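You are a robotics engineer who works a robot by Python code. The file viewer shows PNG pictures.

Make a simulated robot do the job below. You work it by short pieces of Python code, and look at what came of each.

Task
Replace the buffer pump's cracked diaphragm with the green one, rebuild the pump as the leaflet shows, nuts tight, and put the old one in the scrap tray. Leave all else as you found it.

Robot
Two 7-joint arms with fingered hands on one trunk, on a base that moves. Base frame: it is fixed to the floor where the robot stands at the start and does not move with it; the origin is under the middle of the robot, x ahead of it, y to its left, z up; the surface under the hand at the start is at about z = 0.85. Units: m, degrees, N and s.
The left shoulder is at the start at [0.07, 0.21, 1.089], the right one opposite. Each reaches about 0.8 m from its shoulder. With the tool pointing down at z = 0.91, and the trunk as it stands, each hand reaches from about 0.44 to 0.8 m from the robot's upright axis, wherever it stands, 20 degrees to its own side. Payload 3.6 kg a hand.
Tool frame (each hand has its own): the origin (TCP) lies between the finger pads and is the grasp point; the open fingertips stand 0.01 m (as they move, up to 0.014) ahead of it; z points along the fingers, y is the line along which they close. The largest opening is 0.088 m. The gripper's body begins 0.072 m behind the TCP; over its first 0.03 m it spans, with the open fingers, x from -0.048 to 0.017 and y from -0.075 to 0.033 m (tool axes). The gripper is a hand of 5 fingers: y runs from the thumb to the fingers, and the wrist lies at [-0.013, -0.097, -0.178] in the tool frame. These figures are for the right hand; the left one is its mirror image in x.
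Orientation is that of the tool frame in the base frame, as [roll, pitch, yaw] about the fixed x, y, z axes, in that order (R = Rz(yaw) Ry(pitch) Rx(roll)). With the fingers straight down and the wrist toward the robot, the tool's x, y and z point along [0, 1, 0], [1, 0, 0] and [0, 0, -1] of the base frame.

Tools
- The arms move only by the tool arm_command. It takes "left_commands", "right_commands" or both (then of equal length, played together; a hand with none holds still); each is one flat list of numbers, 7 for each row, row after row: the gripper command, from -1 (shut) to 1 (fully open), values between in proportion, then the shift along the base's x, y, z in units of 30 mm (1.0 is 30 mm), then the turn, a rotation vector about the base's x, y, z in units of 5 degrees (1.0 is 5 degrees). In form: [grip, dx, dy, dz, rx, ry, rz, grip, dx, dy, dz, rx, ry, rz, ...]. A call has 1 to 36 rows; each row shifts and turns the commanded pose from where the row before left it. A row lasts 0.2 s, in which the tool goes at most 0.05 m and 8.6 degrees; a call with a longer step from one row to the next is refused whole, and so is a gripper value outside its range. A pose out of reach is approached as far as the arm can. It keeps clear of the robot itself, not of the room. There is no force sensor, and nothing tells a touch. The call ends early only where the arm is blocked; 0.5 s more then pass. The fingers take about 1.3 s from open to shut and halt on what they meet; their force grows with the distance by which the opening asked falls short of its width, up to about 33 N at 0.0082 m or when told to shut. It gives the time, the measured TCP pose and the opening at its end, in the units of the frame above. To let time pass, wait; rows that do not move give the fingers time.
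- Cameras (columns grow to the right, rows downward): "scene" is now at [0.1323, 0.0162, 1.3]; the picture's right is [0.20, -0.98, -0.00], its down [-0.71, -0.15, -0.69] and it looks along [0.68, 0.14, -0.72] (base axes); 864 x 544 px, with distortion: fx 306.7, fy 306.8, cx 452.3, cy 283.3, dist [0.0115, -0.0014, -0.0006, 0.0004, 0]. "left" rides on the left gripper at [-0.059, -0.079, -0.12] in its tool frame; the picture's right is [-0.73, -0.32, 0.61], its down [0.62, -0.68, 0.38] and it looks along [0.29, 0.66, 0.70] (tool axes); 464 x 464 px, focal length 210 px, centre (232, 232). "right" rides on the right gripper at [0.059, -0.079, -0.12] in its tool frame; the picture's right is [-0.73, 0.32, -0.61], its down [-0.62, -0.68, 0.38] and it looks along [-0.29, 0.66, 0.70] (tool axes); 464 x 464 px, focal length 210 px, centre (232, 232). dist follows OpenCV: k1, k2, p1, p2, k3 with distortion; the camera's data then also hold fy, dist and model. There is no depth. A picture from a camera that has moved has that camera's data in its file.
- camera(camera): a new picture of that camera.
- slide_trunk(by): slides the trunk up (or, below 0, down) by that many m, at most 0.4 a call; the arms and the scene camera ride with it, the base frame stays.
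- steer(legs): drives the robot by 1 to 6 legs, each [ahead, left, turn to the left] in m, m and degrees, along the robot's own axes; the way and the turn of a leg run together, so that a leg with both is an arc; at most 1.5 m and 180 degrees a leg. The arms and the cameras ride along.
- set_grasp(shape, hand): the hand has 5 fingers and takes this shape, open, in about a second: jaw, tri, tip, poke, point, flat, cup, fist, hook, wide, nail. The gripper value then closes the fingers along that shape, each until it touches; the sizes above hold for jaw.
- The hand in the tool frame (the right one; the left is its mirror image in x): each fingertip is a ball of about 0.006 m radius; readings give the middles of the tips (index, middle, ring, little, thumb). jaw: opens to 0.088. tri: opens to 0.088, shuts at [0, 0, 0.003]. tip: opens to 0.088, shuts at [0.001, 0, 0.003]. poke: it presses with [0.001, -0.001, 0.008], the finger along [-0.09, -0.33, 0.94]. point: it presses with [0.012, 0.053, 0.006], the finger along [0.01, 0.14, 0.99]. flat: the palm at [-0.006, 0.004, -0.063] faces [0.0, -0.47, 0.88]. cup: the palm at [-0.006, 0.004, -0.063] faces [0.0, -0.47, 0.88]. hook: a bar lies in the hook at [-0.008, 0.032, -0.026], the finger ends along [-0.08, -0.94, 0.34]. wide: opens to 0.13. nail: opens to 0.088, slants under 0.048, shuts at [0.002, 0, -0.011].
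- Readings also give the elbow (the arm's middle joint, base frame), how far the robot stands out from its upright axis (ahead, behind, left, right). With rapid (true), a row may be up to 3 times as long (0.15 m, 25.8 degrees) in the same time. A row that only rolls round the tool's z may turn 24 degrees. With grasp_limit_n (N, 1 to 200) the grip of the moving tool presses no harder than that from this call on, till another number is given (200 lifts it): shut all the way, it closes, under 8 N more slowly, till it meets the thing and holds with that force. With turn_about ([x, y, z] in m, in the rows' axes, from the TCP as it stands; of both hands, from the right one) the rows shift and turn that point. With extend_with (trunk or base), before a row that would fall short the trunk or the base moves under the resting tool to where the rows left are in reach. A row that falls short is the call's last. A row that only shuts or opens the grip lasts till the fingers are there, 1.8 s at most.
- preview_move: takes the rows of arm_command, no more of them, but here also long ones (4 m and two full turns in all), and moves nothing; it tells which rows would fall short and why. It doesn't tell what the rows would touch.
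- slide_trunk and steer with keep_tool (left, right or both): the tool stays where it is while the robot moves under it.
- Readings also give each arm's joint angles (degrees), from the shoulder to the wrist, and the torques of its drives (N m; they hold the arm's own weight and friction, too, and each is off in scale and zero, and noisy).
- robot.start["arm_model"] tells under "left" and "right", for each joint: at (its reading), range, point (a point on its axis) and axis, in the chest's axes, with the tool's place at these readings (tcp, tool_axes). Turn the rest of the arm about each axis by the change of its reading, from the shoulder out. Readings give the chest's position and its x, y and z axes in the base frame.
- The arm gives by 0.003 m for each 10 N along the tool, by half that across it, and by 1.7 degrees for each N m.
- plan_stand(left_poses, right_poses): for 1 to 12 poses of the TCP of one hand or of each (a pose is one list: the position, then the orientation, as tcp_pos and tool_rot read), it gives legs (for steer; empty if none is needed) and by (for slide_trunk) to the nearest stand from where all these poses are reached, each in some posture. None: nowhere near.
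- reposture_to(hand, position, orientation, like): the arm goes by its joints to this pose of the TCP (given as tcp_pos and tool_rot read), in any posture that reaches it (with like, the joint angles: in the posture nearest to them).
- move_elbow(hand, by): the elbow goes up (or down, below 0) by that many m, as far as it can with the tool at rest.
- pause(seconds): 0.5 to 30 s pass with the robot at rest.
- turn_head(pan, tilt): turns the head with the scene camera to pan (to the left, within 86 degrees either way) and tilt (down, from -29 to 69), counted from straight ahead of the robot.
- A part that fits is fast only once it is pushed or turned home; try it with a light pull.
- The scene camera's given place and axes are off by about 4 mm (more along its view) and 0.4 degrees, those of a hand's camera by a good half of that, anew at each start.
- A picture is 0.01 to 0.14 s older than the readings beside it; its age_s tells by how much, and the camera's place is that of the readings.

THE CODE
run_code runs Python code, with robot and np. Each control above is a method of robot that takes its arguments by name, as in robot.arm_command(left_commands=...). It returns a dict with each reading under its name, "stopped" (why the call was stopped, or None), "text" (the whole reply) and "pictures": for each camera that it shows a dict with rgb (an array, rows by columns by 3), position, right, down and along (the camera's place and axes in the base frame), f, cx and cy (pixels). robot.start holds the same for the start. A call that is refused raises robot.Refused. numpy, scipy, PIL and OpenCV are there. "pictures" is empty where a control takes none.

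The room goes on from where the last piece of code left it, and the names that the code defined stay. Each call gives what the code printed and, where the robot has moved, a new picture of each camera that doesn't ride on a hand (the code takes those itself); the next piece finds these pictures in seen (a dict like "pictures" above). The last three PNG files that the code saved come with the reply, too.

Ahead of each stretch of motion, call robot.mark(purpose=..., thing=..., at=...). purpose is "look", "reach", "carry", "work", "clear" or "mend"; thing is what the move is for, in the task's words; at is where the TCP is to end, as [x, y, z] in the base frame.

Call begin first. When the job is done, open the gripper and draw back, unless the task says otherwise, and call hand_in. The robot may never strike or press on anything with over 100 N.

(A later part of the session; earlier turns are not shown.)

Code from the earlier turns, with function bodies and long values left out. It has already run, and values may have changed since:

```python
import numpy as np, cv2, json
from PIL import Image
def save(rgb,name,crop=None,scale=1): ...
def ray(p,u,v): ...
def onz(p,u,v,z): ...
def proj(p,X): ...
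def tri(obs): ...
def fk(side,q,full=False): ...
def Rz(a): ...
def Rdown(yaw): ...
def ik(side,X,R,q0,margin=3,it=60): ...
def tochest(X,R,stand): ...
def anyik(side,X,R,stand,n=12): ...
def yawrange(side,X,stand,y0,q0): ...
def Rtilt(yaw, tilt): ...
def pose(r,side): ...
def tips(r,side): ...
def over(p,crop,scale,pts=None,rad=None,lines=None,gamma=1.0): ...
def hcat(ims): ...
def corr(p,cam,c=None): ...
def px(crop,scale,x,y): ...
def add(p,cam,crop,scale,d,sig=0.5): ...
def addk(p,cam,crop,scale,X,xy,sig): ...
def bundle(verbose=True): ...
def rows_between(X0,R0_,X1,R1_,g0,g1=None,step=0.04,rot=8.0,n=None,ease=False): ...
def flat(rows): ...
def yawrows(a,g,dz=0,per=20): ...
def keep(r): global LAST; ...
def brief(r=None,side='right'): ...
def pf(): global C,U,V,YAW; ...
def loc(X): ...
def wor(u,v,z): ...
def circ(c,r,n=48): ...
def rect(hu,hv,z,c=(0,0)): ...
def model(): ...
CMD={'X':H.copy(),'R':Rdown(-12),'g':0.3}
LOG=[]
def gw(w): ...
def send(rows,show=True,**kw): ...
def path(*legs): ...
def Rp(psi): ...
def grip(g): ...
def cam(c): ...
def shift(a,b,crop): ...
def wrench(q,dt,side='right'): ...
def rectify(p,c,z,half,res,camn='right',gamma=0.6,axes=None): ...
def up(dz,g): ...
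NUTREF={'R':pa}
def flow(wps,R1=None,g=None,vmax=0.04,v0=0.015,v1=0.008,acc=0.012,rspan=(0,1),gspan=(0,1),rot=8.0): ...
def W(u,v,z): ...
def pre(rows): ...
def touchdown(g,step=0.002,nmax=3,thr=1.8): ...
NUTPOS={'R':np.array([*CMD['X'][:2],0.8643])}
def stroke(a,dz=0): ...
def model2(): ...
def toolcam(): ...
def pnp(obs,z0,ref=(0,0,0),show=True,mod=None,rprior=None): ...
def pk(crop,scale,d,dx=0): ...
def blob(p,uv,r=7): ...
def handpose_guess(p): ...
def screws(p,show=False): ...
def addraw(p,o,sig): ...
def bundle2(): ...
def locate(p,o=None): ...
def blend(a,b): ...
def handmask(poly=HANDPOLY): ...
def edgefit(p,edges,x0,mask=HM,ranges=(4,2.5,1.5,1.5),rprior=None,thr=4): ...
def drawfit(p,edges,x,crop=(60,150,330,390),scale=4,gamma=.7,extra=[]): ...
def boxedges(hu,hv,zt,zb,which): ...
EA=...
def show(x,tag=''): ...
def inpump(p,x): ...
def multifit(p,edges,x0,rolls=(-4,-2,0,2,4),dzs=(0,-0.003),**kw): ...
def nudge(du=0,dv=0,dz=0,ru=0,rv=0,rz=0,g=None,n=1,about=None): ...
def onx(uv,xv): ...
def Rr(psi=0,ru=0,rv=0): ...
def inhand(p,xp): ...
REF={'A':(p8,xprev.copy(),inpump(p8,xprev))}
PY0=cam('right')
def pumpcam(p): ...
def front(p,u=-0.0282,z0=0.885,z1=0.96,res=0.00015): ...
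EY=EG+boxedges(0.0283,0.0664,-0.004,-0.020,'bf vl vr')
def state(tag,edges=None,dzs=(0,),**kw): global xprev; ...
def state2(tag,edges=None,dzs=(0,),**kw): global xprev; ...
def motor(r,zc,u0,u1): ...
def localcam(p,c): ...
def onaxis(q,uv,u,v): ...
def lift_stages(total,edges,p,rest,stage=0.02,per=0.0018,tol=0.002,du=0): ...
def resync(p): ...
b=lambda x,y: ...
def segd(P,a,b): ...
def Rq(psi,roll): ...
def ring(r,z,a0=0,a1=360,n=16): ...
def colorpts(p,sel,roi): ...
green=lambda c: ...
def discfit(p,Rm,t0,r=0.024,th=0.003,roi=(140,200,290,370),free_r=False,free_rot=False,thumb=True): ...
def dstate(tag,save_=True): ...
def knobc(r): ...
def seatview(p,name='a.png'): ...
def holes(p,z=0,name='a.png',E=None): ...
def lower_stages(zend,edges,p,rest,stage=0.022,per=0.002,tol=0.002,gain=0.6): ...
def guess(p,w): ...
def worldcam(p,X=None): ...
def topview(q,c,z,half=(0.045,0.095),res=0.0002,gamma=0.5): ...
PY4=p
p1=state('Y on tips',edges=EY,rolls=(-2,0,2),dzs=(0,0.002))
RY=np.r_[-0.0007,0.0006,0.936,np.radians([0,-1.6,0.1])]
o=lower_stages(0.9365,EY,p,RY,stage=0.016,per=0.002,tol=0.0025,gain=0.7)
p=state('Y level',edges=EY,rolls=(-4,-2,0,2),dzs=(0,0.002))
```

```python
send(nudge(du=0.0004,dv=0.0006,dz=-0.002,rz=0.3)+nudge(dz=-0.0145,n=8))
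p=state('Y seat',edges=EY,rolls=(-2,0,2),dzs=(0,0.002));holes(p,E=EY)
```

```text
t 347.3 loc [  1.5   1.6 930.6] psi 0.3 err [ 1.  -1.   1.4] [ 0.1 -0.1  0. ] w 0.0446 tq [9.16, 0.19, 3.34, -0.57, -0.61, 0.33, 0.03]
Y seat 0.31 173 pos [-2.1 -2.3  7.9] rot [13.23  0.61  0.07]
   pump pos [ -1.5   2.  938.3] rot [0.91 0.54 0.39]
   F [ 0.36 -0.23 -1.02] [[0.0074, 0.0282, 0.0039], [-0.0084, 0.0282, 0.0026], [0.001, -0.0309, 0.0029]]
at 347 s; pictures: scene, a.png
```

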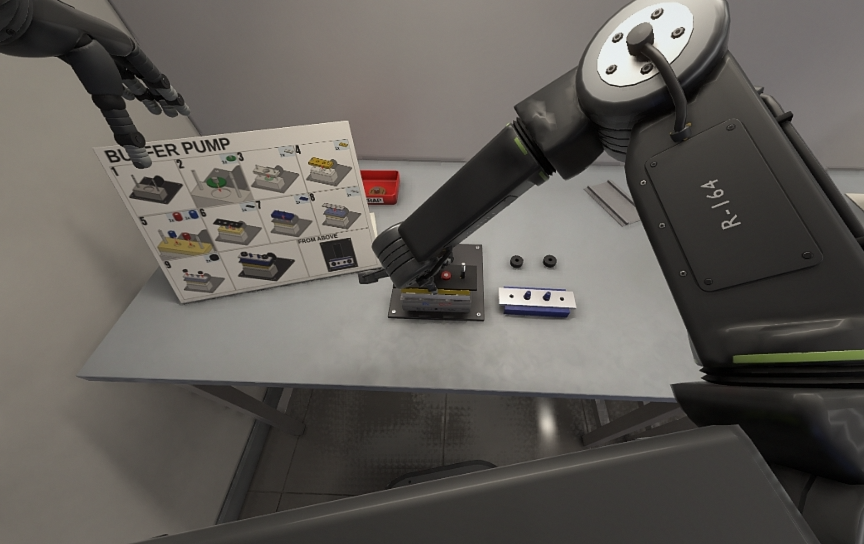

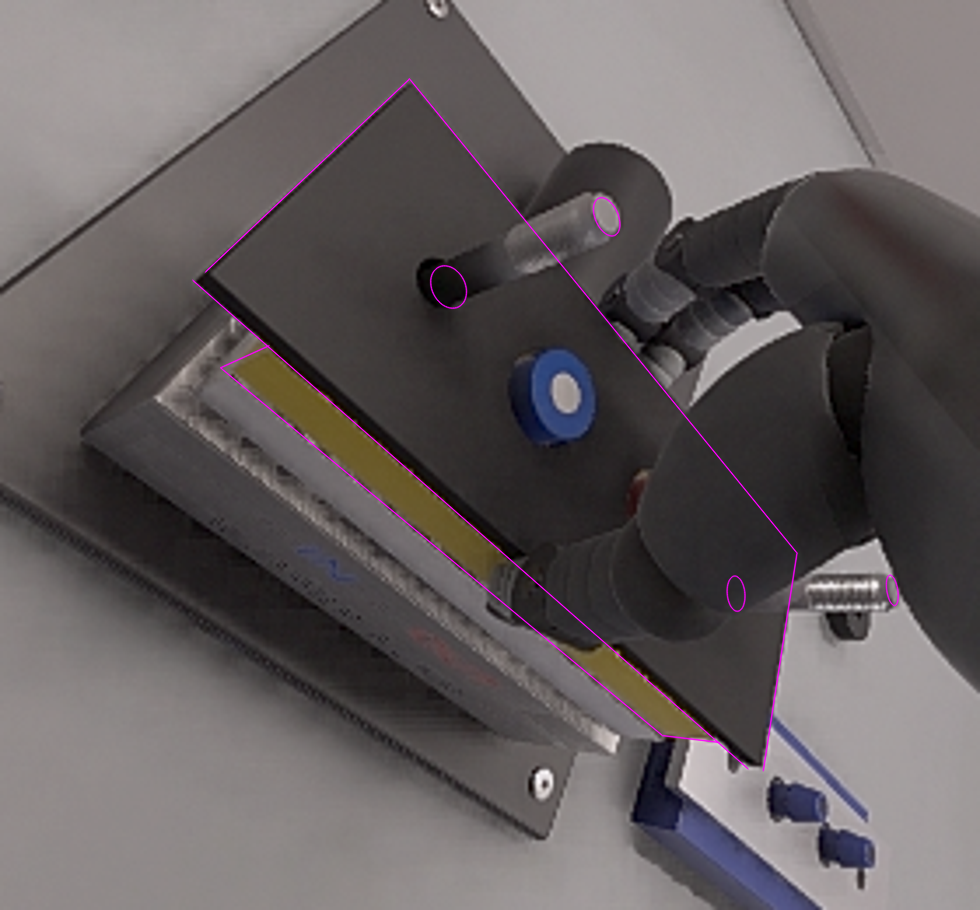

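```python
send(nudge(dz=-0.0012,ru=-0.4))
robot.mark(purpose="clear",thing="yellow plate with valves and gasket",at=list(map(float,wor(0,0.002,0.965))))
send(grip(gw(0.068)))
send(flow([CMD['X']+[0,0,0.036]],g=gw(0.072),vmax=0.012,v0=0.003,v1=0.01,acc=0.003))
p=cam('right');resync(p)
x,e,n=multifit(p,EY,inhand(p,REF['Yrest']),rolls=(0,),dzs=(0,),ranges=(2.5,1.5,1.5));p['x']=x;p['w']=inpump(p,x);show(p['w'],'Y %.2f %d'%(e,n));show(REF['Yrest'],'ref')
holes(p,E=EY);PY5=p
ims=[]
for pp in (PY0,PY5):
    im,T=topview(pumpcam(pp),(0,0),0.936);cv2.rectangle(im,T(0.028,0.079),T(-0.028,-0.079),(255,0,255),1)
    for v in(0.052,-0.052): cv2.circle(im,T(0,v),int(0.00475/0.0002),(255,0,255),1)
    ims.append(im);print(np.round(pumpcam(pp)['position'],4))
Image.fromarray(np.vstack(ims)).save('b.png')
```

```text
t 347.8 loc [  1.4   1.6 930.2] psi 0.4 err [ 0.9 -1.   2.2] [ 0.2 -0.2  0.2] w 0.0449 tq [8.28, 0.43, 2.95, -0.4, 0.03, 0.17, -0.02]
t 349.4 loc [  1.1   2.2 928.6] psi 0.4 err [ 0.7 -0.3  0.6] [ 0.2 -0.   0.1] w 0.0684 tq [9.06, 0.76, 3.26, -0.5, -0.42, 0.31, 0.04]
t 351.0 loc [  3.2   1.2 965.2] psi 0.4 err [ 2.6 -1.7  1.2] [ 0.2 -0.   0.1] w 0.0717 tq [9.84, 1.27, 3.43, -0.92, -0.35, 0.27, -0.03]
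resync [0.9 0.3 0.3]
Y 0.31 177 pos [ -2.1   6.7 940.2] rot [-0.05  1.13 -0.11]
ref pos [ -1.2  -0.5 936. ] rot [-0.17 -1.76 -0.09]
[-0.084   0.0797  1.0816]
[-0.0832  0.0894  1.0739]
at 351 s; pictures: scene, a.png, b.png
```

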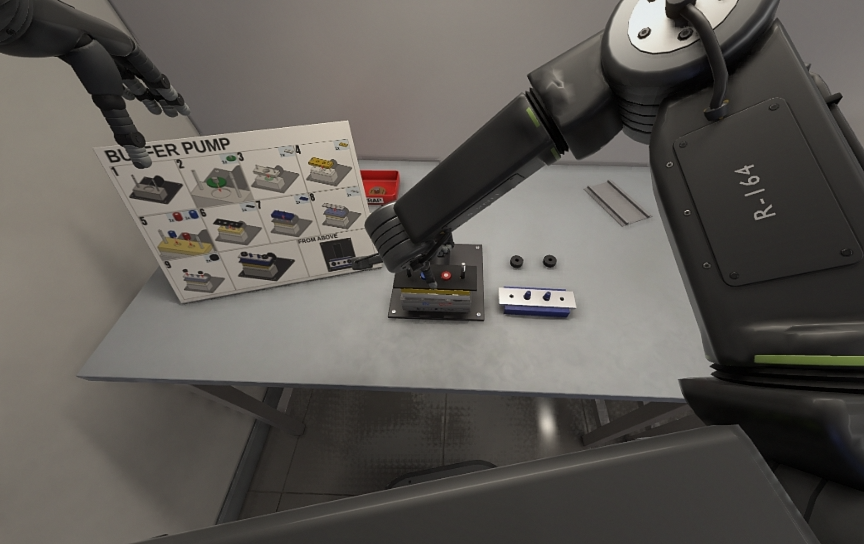

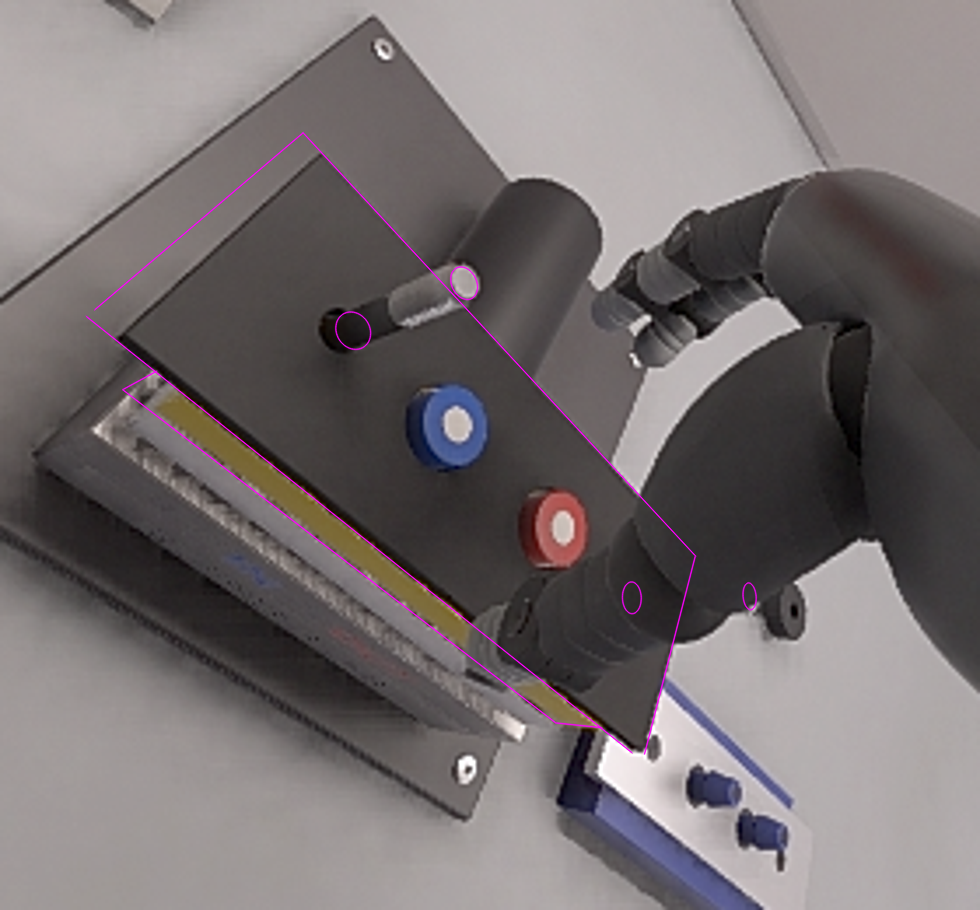

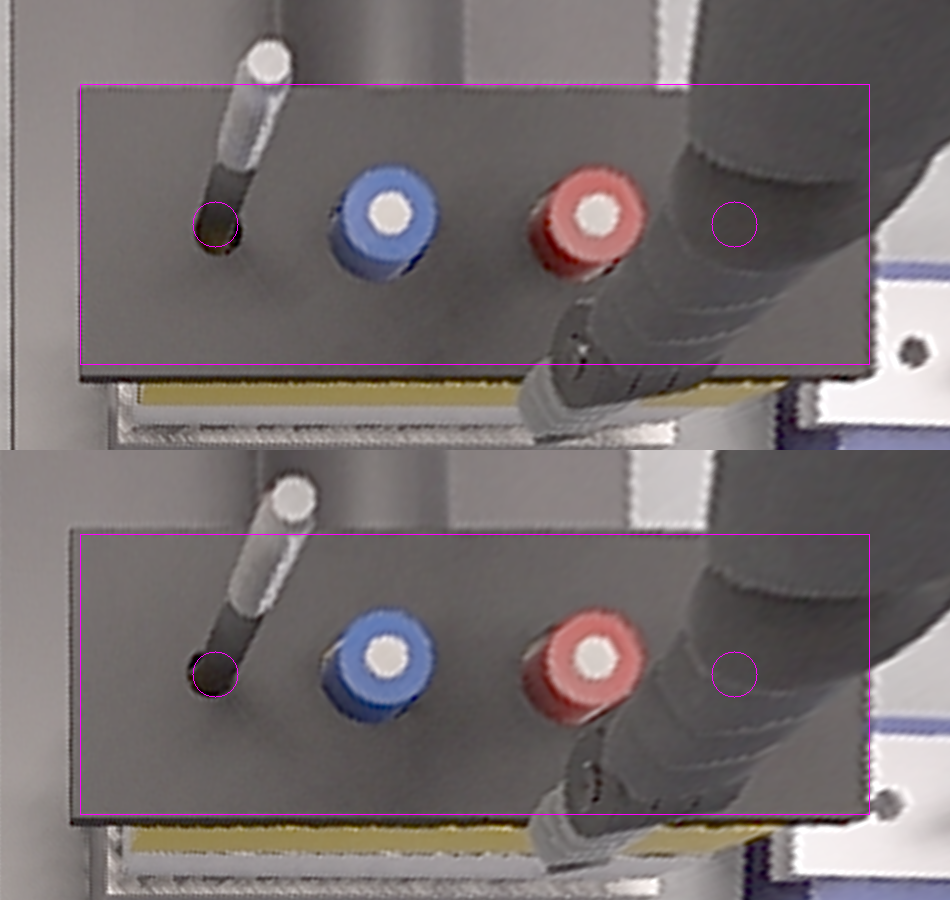

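```python
robot.mark(purpose="reach",thing="blue cover with steel strap",at=list(map(float,wor(-0.004,-0.205,0.863))))
rows=flow([wor(0,0.0,0.988),wor(-0.001,-0.05,1.01),wor(-0.003,-0.15,0.995),wor(-0.004,-0.198,0.945),wor(-0.004,-0.205,0.90)],R1=Rq(-0.5,-13),g=gw(0.074),vmax=0.035,v0=0.012,v1=0.006,acc=0.008,rspan=(0.2,0.9))
send(pre(rows))
p=cam('right')
xprev=guess(p,[-0.004,-0.2065,0.872,0,0,np.radians(-0.5)])
p=state2('A hover',edges=EA,rolls=(0,),dzs=(0,-0.002,0.002));PA2=p
Image.fromarray(drawfit(p,EA,p['x'],crop=(40,130,340,400),scale=3.5)).save('a.png')
q=worldcam(p);ims=[]
for z,hw in ((0.877,(0.02,0.078)),(0.8705,(0.028,0.066))):
    im,T=topview(q,p['w'][:2],z,gamma=0.8);cv2.rectangle(im,T(hw[0],hw[1]),T(-hw[0],-hw[1]),(255,0,255),1)
    for v in(0.052,-0.052): cv2.circle(im,T(0,v),int(0.00475/0.0002),(255,0,255),1)
    ims.append(im)
Image.fromarray(np.vstack(ims)).save('b.png')
```

```text
t 354.5 loc [  -3.6 -206.3  900.1] psi -0.4 err [ 0.1 -1.4  0.1] [0.1 0.1 0.1] w 0.0733 tq [7.98, -1.26, 3.24, 0.89, -0.37, 0.29, -0.03]
A hover 0.21 163 pos [  0.4   3.4 -27.7] rot [13.62  0.65 -0.58]
   world pos [  -3.6 -207.9  872.3] rot [ 0.73  0.68 -1.06]
    [[0.0086, 0.0432, 0.0029], [-0.0062, 0.0424, 0.0031], [0.0002, -0.0434, 0.0023]]
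at 355 s; pictures: scene, a.png, b.png
```

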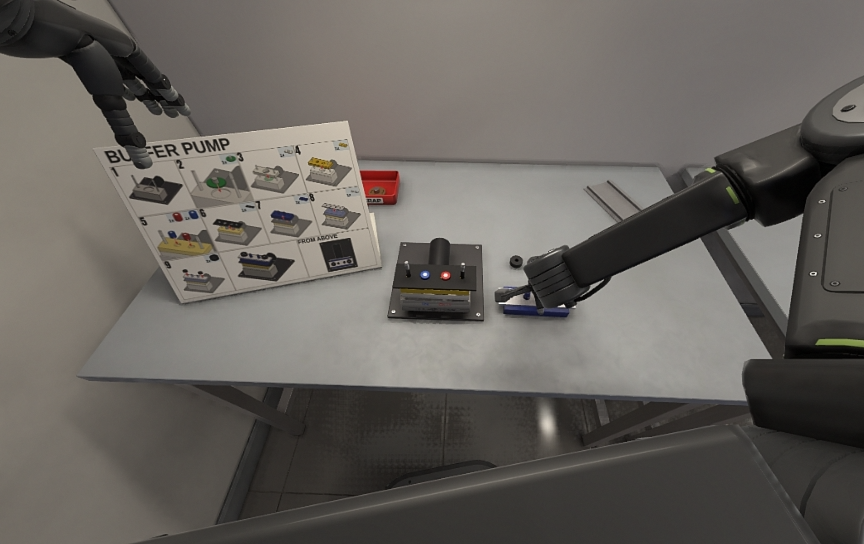

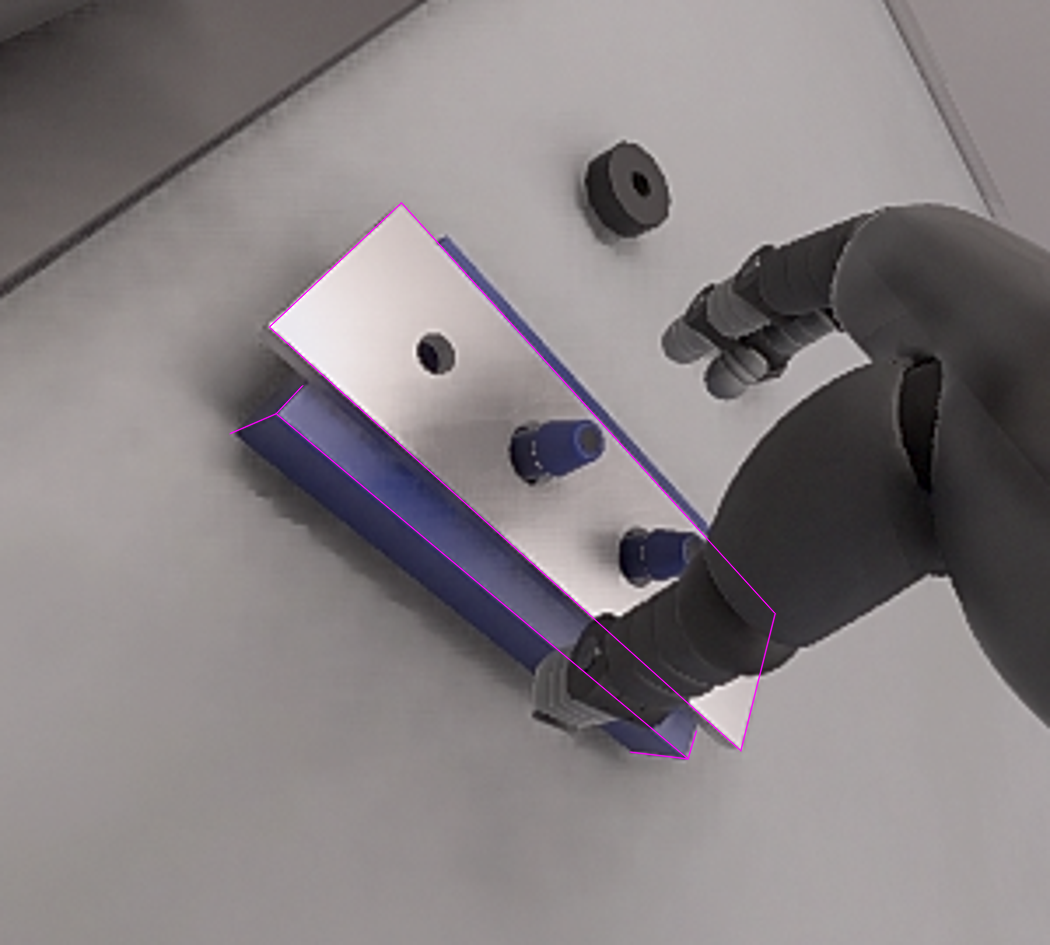

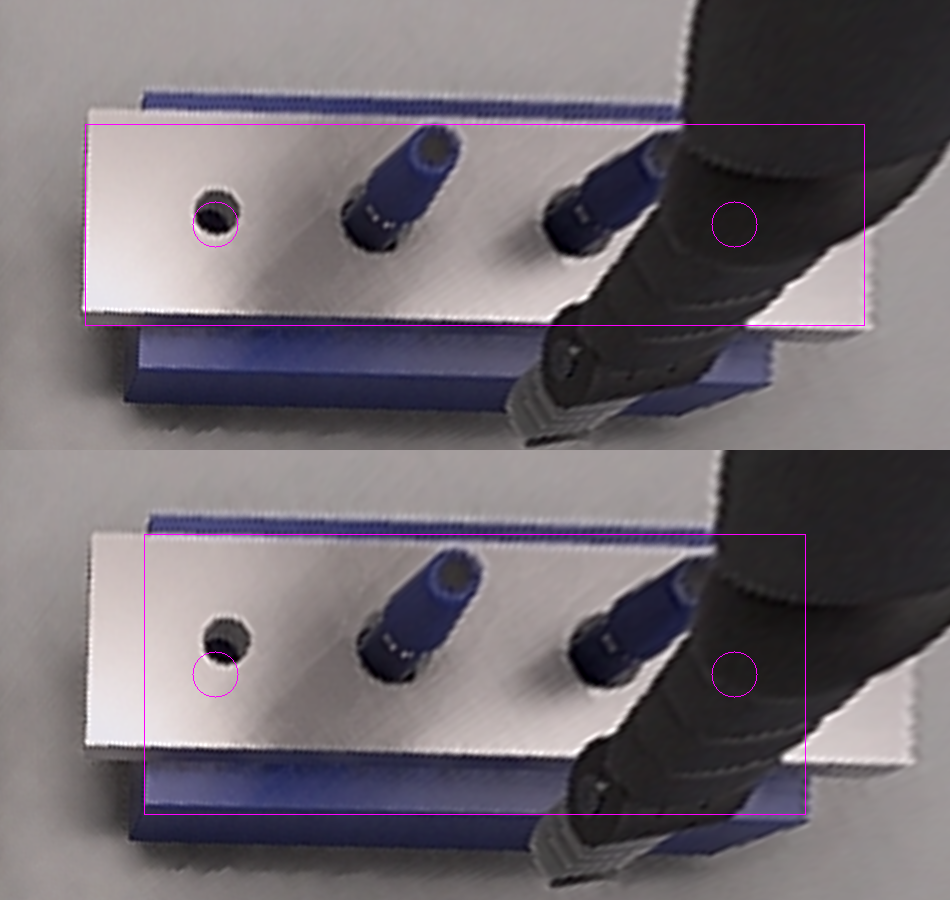

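```python
send(flow([wor(-0.0028,-0.2063,0.882),wor(-0.0028,-0.2063,0.8633)],R1=Rq(-1.2,-13),vmax=0.012,v0=0.006,v1=0.003,acc=0.003))
xprev=guess(cam('right'),[-0.0035,-0.208,0.872,0.01,0.01,np.radians(-1.1)])
p=state2('A open',edges=EA,rolls=(0,),dzs=(0,-0.002,0.002))
if abs(p['x'][0])<0.003 and -0.006<p['x'][1]<-0.001 and 0.006<p['x'][2]<0.012:
    send(grip(-1)*3,grasp_limit_n=14)
    p=state2('A shut',edges=EA,rolls=(-1,1),dzs=(0,-0.002))
Image.fromarray(drawfit(p,EA,p['x'],crop=(40,110,340,400),scale=3.2)).save('a.png')
```

```text
t 355.9 loc [  -1.6 -207.7  864.5] psi -0.9 err [ 0.9 -1.6  1.2] [0.1 0.1 0.3] w 0.0733 tq [7.18, -1.83, 3.17, 0.72, -0.56, 0.27, 0.02]
A open 0.22 158 pos [-0.8 -1.8  7.1] rot [13.64  0.87  0.03]
   world pos [  -3.6 -206.5  870.6] rot [ 0.75  0.95 -0.98]
    [[0.0086, 0.0432, 0.0029], [-0.0062, 0.0424, 0.0031], [0.0002, -0.0434, 0.0023]]
t 357.9 loc [  -1.5 -207.6  864.5] psi -0.9 err [ 1.  -1.5  1.2] [0.1 0.1 0.3] w 0.0494 tq [7.49, -1.37, 3.48, 1.02, -0.44, 0.25, 0.03]
A shut 0.25 158 pos [-1.  -1.9  7.1] rot [13.54  0.84 -0.04]
   world pos [  -3.8 -206.6  870.6] rot [ 0.65  0.92 -1.03]
    [[0.0077, 0.0299, 0.0039], [-0.0075, 0.0295, 0.0031], [-0.0002, -0.0323, 0.0033]]
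at 358 s; pictures: scene, a.png
```

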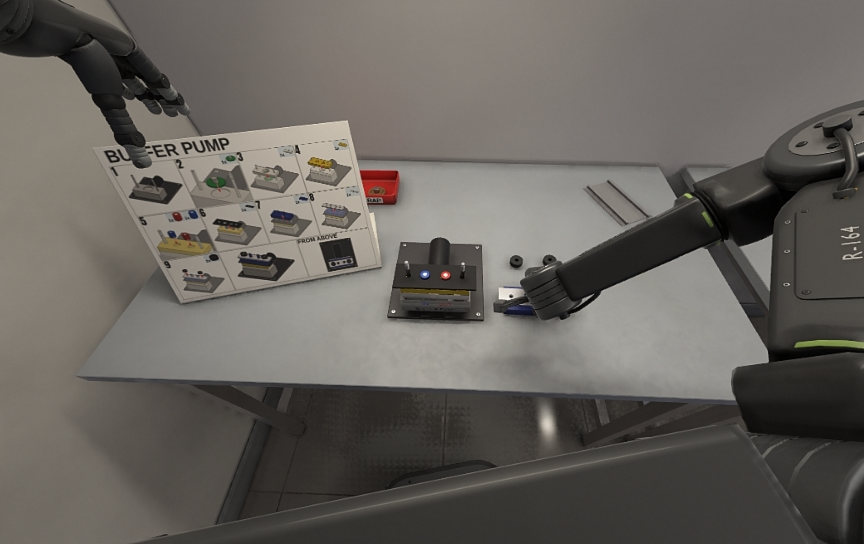

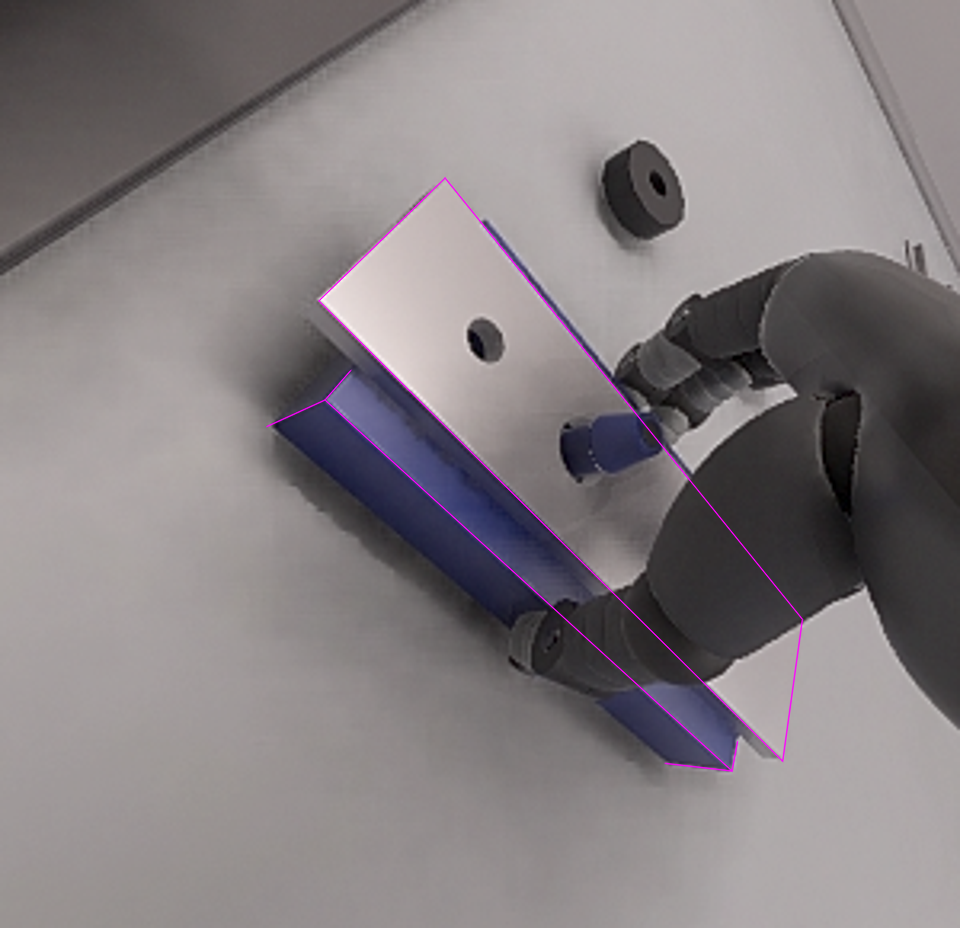

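```python
robot.mark(purpose="carry",thing="blue cover with steel strap",at=list(map(float,wor(0,0.0015,0.949))))
xs=p['x'].copy()
send(flow([CMD['X']+[0,0,0.03]],vmax=0.008,v0=0.002,v1=0.006,acc=0.002))
p=state2('A lifted',edges=EA,rolls=(-2,0,2),dzs=(0,-0.002))
if abs(p['x'][2]-xs[2])<0.002 and abs(np.degrees(p['x'][3]-xs[3]))<3:
    roll=-np.degrees(p['x'][3])+0.5;psi=-1.2-np.degrees(p['w'][5])
    print(roll,psi)
    rows=flow([wor(-0.003,-0.203,0.95),wor(-0.002,-0.18,0.995),wor(-0.001,-0.125,1.013),wor(0,-0.025,1.011),wor(0,0.0012,0.9985)],R1=Rq(psi,roll),vmax=0.02,v0=0.005,v1=0.003,acc=0.003)
    send(pre(rows))
    p=state('A hover',edges=EA,rolls=(-2,0,2),dzs=(0,-0.002));PA4=p
    holes(p,z=0.0055,E=EA)
else: Image.fromarray(drawfit(p,EA,p['x'],crop=(40,110,340,400),scale=3.2)).save('a.png')
```

```text
t 359.5 loc [  -0.1 -207.5  893.5] psi -0.9 err [ 2.4 -1.7  0.2] [0.1 0.1 0.3] w 0.0494 tq [8.4, -1.31, 3.9, 0.88, -0.6, 0.4, -0.03]
A lifted 0.16 161 pos [-0.8 -2.   6.6] rot [13.18  0.73 -0.52]
   world pos [  -3.6 -206.8  900.2] rot [ 0.29  0.76 -1.5 ]
    [[0.0077, 0.0299, 0.0039], [-0.0085, 0.0304, 0.0029], [-0.0002, -0.0323, 0.0033]]
-12.680165366648698 0.3028399196977243
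t 365.0 loc [  0.8  -1.4 997.8] psi 0.4 err [ 0.3 -2.7 -0.7] [ 0.2 -0.   0.1] w 0.0494 tq [9.87, 1.44, 3.58, -1.3, -0.65, 0.4, -0.02]
A hover 0.13 162 pos [-0.8 -2.1  6.7] rot [13.08  1.06  0.4 ]
   pump pos [  -1.3   -0.7 1004.5] rot [0.56 1.11 0.72]
   F [-0.18  0.26 -2.44] [[0.0077, 0.0299, 0.0039], [-0.0067, 0.0294, 0.0026], [-0.0006, -0.0312, 0.0026]]
at 365 s; pictures: scene, a.png
```

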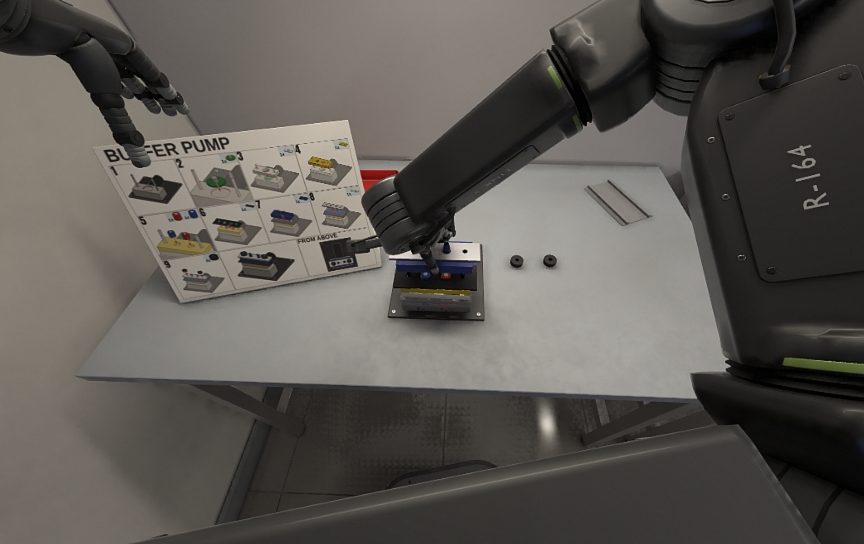

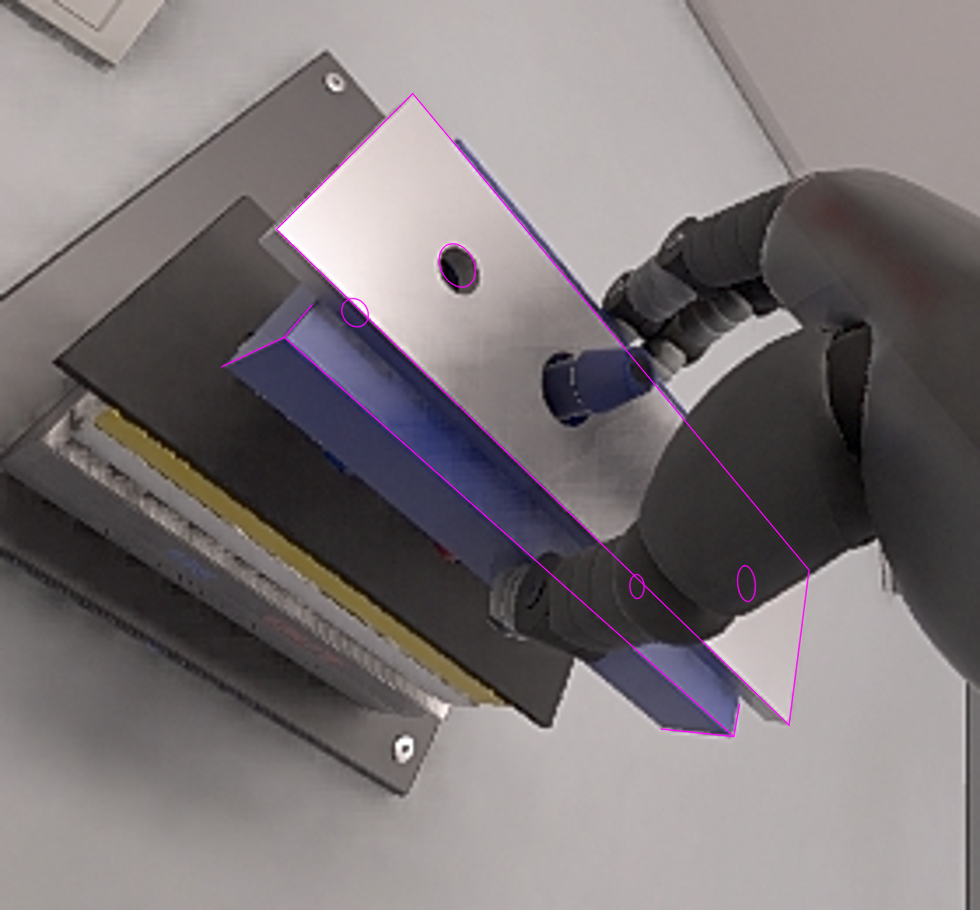

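```python
RA=np.r_[-0.0008,0.0008,0.956,np.radians([0.3,0.8,0.05])]
send(nudge(du=0.0003,dv=0.0008,dz=-0.004,rz=-0.6,ru=-0.2,n=2)+nudge(dz=-0.012,n=7))
p=state('A on tips',edges=EA,rolls=(-2,0,2),dzs=(0,0.002));holes(p,z=0.0055,E=EA)
```

```text
t 367.3 loc [  1.8   0.2 982.9] psi 0.0 err [ 1.1 -2.1  0.4] [-0.1  0.1  0.3] w 0.0494 tq [9.43, 0.57, 3.13, -1.52, -0.79, 0.42, 0.0]
A on tips 0.17 159 pos [-0.9 -1.8  6.7] rot [13.45  0.88 -0.17]
   pump pos [ -1.    1.1 989.6] rot [ 0.46  0.95 -0.28]
   F [-1.51  0.13 -0.72] [[0.0077, 0.0299, 0.0039], [-0.0067, 0.0294, 0.0026], [-0.0002, -0.032, 0.0024]]
at 367 s; pictures: scene, a.png
```

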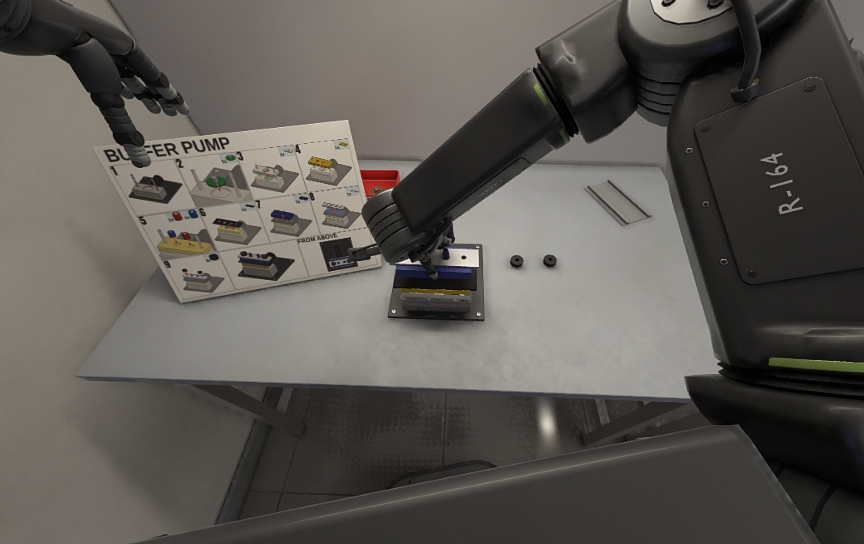

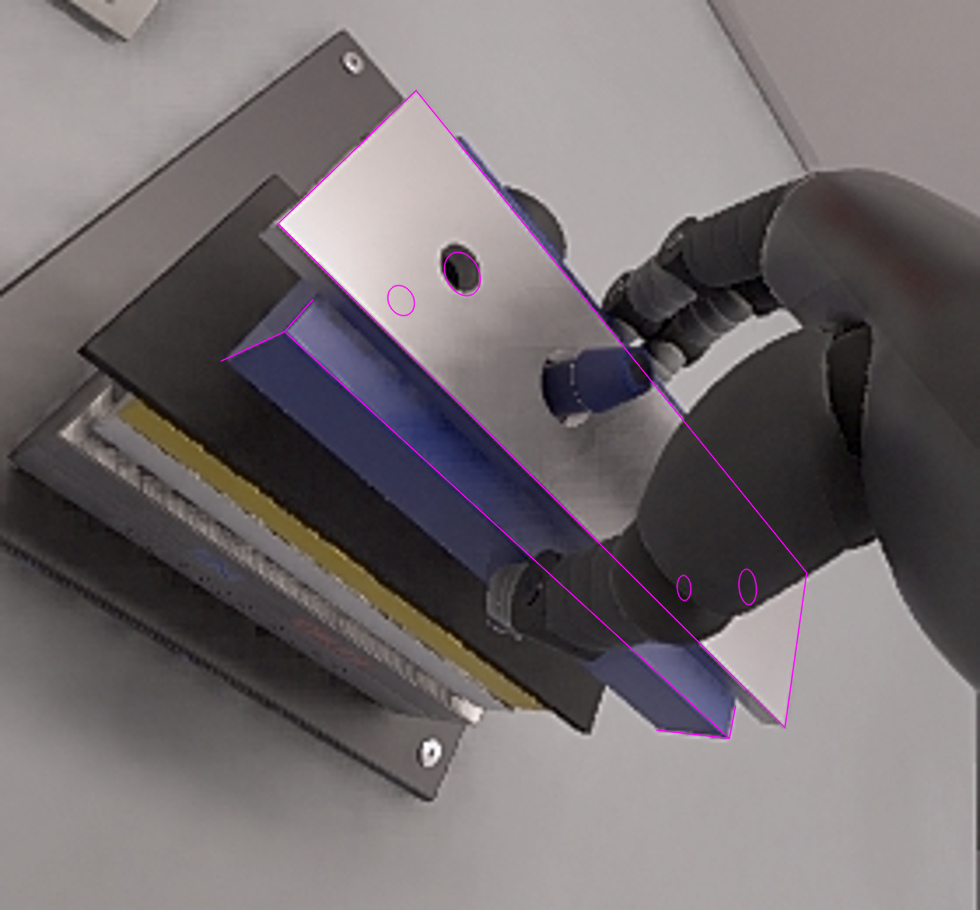

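```python
RA=np.r_[-0.001,0.001,0.956,np.radians([0.3,0.8,0.0])]
o=lower_stages(0.965,EA,p,RA,stage=0.013,per=0.0018,tol=0.002,gain=0.5);p=o[-1]
holes(p,z=0.0055,E=EA)
```

```text
stage0 0.13 166 pos [-0.8 -2.   6.7] rot [13.03  0.85  0.28]
   pump pos [ -1.3   0.9 976.8] rot [0.04 0.87 0.19]
   F [ 0.18 -0.17 -2.55] [[0.0077, 0.0299, 0.0039], [-0.0067, 0.0294, 0.0026], [-0.001, -0.0324, 0.0032]]
stage1 0.12 165 pos [-0.9 -2.   6.7] rot [13.06  0.89  0.31]
   pump pos [ -1.    0.1 964.7] rot [0.07 0.91 0.24]
   F [-0.85  0.05 -1.53] [[0.0077, 0.0299, 0.0039], [-0.0067, 0.0294, 0.0026], [-0.001, -0.0324, 0.0032]]
at 371 s; pictures: scene, a.png
```

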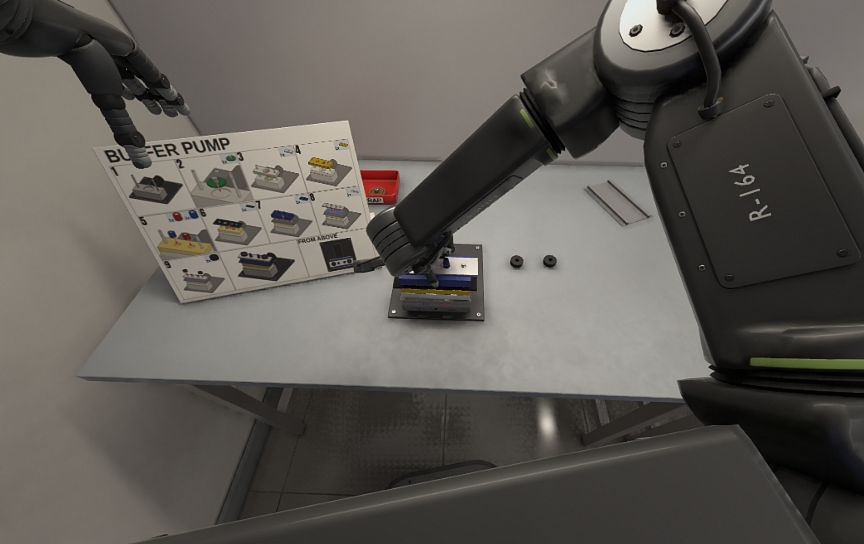

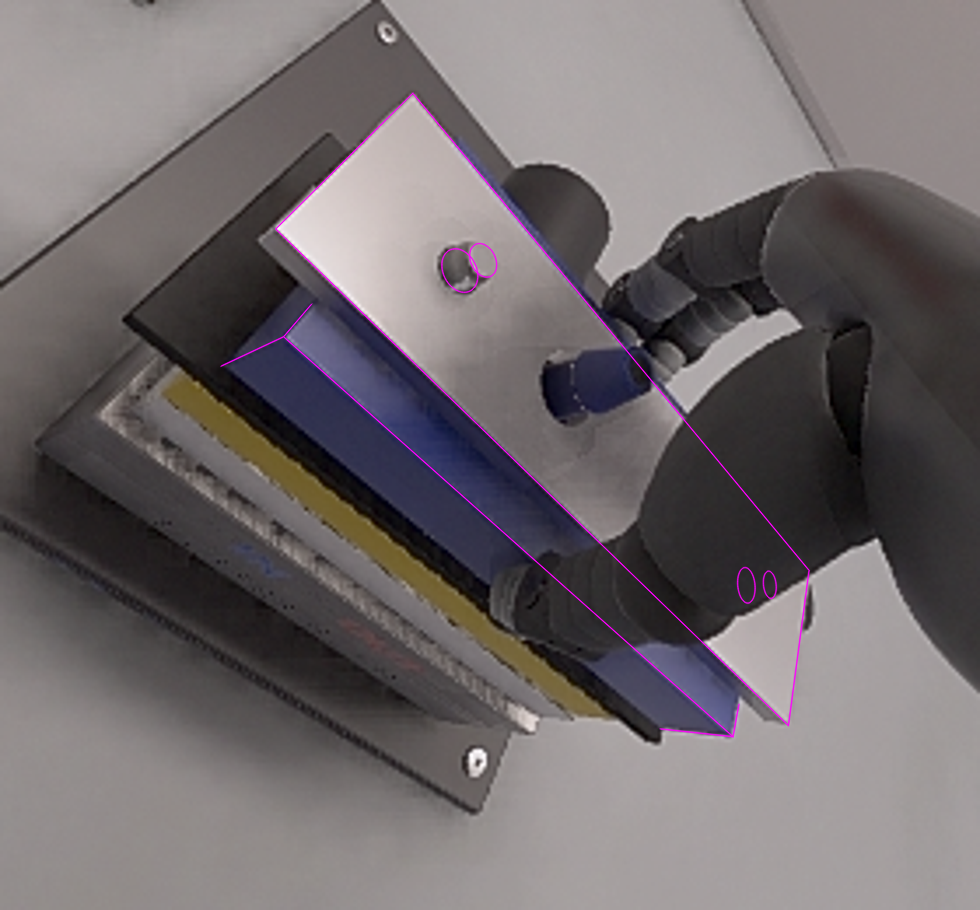

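```python
send(nudge(du=0.0006,dv=0.0007,dz=-0.001,rz=-0.1)+nudge(dz=-0.0088,n=6))
p=state('A seat',edges=EA,rolls=(-2,0,2),dzs=(0,0.002));holes(p,z=0.0055,E=EA)
```

```text
t 372.5 loc [  1.5   0.3 951.1] psi -0.3 err [-0.1 -2.5  2.5] [-0.1 -0.2  0.2] w 0.0444 tq [7.39, -0.23, 3.0, -0.55, -0.01, -0.12, 0.04]
A seat 0.11 166 pos [-1.3 -1.2  5.3] rot [13.18  0.55  0.06]
   pump pos [ -0.9   1.3 955.9] rot [ 0.23  0.41 -0.15]
   F [ 1.17 -0.92  2.71] [[0.0084, 0.0282, 0.0027], [-0.0075, 0.0286, 0.0028], [-0.0005, -0.0309, 0.0019]]
at 372 s; pictures: scene, a.png
```

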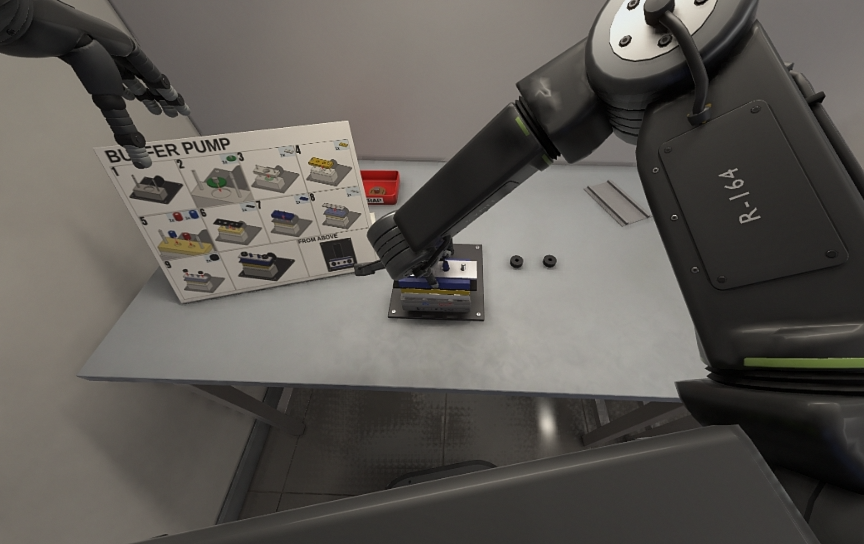

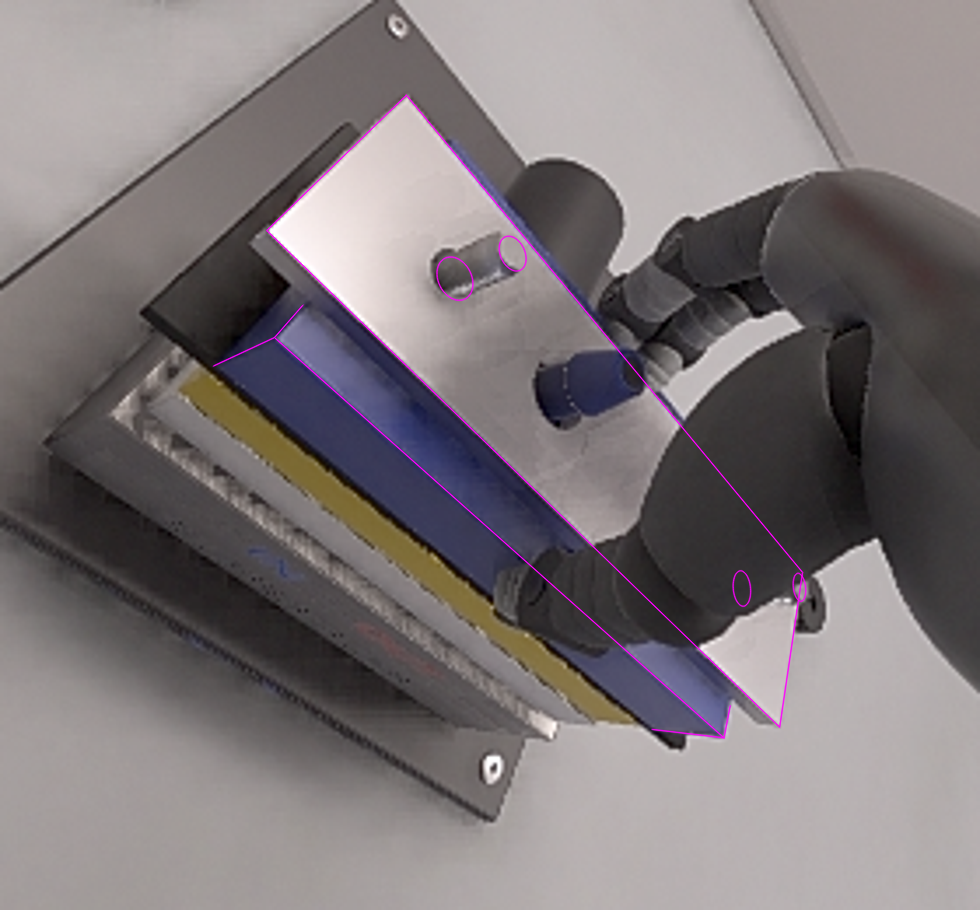

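```python
robot.mark(purpose="clear",thing="blue cover with steel strap",at=list(map(float,wor(0,0.002,0.995))))
send(grip(gw(0.068)))
send(flow([CMD['X']+[0,0,0.047]],g=gw(0.07),vmax=0.014,v0=0.003,v1=0.012,acc=0.004))
p=cam('right');resync(p);PA5=p
x,e,n=multifit(p,EA,inhand(p,[-0.0008,0.001,0.956,0.005,0.008,0]),rolls=(0,),dzs=(0,),ranges=(2.5,1.5,1.5));p['x']=x;p['w']=inpump(p,x);show(p['w'],'A %.2f %d'%(e,n))
holes(p,z=0.0055,E=EA)
import types
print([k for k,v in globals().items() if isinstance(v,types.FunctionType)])
print(NUTPOS,{k:(type(v).__name__) for k,v in NUTREF.items()})
for l in LOG:
    if l[0]<150: print('%.1f'%l[0],np.round(loc(l[1])*1000,1),np.round(l[2]*1000,1),np.round(l[3],1),l[4],l[5][-1])
```

```text
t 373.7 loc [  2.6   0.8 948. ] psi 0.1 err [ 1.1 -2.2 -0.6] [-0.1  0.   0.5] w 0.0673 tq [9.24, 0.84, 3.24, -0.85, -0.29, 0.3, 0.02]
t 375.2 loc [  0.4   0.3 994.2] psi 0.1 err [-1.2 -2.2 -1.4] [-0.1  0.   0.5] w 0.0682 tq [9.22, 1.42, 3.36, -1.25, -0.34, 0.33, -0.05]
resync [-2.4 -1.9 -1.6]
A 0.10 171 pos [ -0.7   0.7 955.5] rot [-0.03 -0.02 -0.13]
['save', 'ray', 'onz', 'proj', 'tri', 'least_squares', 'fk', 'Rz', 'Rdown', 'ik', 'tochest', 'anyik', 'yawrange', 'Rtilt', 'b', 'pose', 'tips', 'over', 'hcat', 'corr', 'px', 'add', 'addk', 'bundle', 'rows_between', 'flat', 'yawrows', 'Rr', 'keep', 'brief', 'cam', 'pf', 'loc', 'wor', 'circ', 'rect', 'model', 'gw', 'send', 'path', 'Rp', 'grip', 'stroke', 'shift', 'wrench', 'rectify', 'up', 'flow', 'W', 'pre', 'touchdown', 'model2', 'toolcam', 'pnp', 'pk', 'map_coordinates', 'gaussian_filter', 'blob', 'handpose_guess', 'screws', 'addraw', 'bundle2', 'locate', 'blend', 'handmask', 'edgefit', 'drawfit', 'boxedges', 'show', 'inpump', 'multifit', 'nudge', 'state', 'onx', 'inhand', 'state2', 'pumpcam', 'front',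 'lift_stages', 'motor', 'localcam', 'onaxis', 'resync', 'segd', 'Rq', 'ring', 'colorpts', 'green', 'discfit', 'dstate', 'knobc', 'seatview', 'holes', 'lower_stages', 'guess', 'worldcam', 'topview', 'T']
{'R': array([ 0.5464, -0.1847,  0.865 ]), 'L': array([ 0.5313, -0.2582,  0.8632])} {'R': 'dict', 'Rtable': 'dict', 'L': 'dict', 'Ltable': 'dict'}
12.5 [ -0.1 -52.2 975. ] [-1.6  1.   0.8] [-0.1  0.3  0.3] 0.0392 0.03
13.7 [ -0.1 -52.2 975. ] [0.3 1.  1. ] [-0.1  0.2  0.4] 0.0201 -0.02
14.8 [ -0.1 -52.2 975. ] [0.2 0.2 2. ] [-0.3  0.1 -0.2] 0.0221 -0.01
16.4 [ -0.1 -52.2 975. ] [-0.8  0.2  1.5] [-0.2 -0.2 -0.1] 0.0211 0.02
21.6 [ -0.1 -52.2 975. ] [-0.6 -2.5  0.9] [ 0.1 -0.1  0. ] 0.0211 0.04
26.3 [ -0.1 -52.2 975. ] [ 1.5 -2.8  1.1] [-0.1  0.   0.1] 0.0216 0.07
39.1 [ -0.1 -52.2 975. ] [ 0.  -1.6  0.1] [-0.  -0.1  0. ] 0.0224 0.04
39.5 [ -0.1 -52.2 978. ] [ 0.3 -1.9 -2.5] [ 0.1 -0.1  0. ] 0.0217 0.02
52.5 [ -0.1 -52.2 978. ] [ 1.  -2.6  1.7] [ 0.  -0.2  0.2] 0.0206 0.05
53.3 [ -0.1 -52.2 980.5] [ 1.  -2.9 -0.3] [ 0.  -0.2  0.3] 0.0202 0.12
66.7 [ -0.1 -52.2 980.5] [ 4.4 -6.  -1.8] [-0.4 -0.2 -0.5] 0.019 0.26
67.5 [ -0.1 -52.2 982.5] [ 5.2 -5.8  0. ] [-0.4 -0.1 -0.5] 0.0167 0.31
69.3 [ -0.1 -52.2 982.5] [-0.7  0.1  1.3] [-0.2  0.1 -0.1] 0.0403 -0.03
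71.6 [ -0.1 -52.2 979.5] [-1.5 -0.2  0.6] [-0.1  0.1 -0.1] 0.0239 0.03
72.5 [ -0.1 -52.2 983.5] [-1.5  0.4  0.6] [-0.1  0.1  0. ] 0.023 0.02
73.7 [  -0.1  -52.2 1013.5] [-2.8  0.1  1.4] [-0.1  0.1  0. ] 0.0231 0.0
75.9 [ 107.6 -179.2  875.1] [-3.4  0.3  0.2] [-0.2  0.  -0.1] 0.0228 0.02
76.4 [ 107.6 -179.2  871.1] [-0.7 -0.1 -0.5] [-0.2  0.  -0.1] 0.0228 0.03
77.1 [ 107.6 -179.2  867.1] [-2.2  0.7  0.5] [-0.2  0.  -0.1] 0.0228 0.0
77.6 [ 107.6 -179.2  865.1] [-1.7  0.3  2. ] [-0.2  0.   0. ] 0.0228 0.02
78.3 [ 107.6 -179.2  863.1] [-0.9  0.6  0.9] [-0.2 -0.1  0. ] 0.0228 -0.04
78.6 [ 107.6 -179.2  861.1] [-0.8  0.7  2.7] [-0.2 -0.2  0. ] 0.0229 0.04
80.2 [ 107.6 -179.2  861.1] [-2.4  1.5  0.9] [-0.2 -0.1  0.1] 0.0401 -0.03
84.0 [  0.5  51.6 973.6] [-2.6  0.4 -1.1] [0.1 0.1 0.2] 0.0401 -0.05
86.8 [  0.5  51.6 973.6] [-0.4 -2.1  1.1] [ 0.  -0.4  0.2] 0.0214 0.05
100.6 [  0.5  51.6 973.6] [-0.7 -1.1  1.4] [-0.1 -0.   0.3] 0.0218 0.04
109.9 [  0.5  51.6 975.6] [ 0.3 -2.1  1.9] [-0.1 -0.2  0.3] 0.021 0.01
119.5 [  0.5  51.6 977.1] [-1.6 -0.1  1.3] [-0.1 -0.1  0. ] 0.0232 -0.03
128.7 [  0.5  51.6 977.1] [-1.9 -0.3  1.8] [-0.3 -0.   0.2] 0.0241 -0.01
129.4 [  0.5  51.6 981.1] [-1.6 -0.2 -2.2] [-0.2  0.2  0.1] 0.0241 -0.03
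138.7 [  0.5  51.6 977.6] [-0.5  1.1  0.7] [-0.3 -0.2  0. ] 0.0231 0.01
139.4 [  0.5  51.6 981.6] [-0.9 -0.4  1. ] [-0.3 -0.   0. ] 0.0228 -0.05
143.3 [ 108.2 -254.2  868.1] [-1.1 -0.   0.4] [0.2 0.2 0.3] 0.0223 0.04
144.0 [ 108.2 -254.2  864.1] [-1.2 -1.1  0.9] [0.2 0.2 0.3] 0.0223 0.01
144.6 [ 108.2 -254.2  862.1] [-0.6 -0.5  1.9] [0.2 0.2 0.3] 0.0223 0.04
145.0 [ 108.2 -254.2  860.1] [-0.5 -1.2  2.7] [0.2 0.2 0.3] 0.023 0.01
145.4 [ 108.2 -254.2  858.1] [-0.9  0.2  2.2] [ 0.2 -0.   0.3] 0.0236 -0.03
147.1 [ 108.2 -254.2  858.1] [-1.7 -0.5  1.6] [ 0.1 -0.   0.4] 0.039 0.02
at 375 s; pictures: scene, a.png
```

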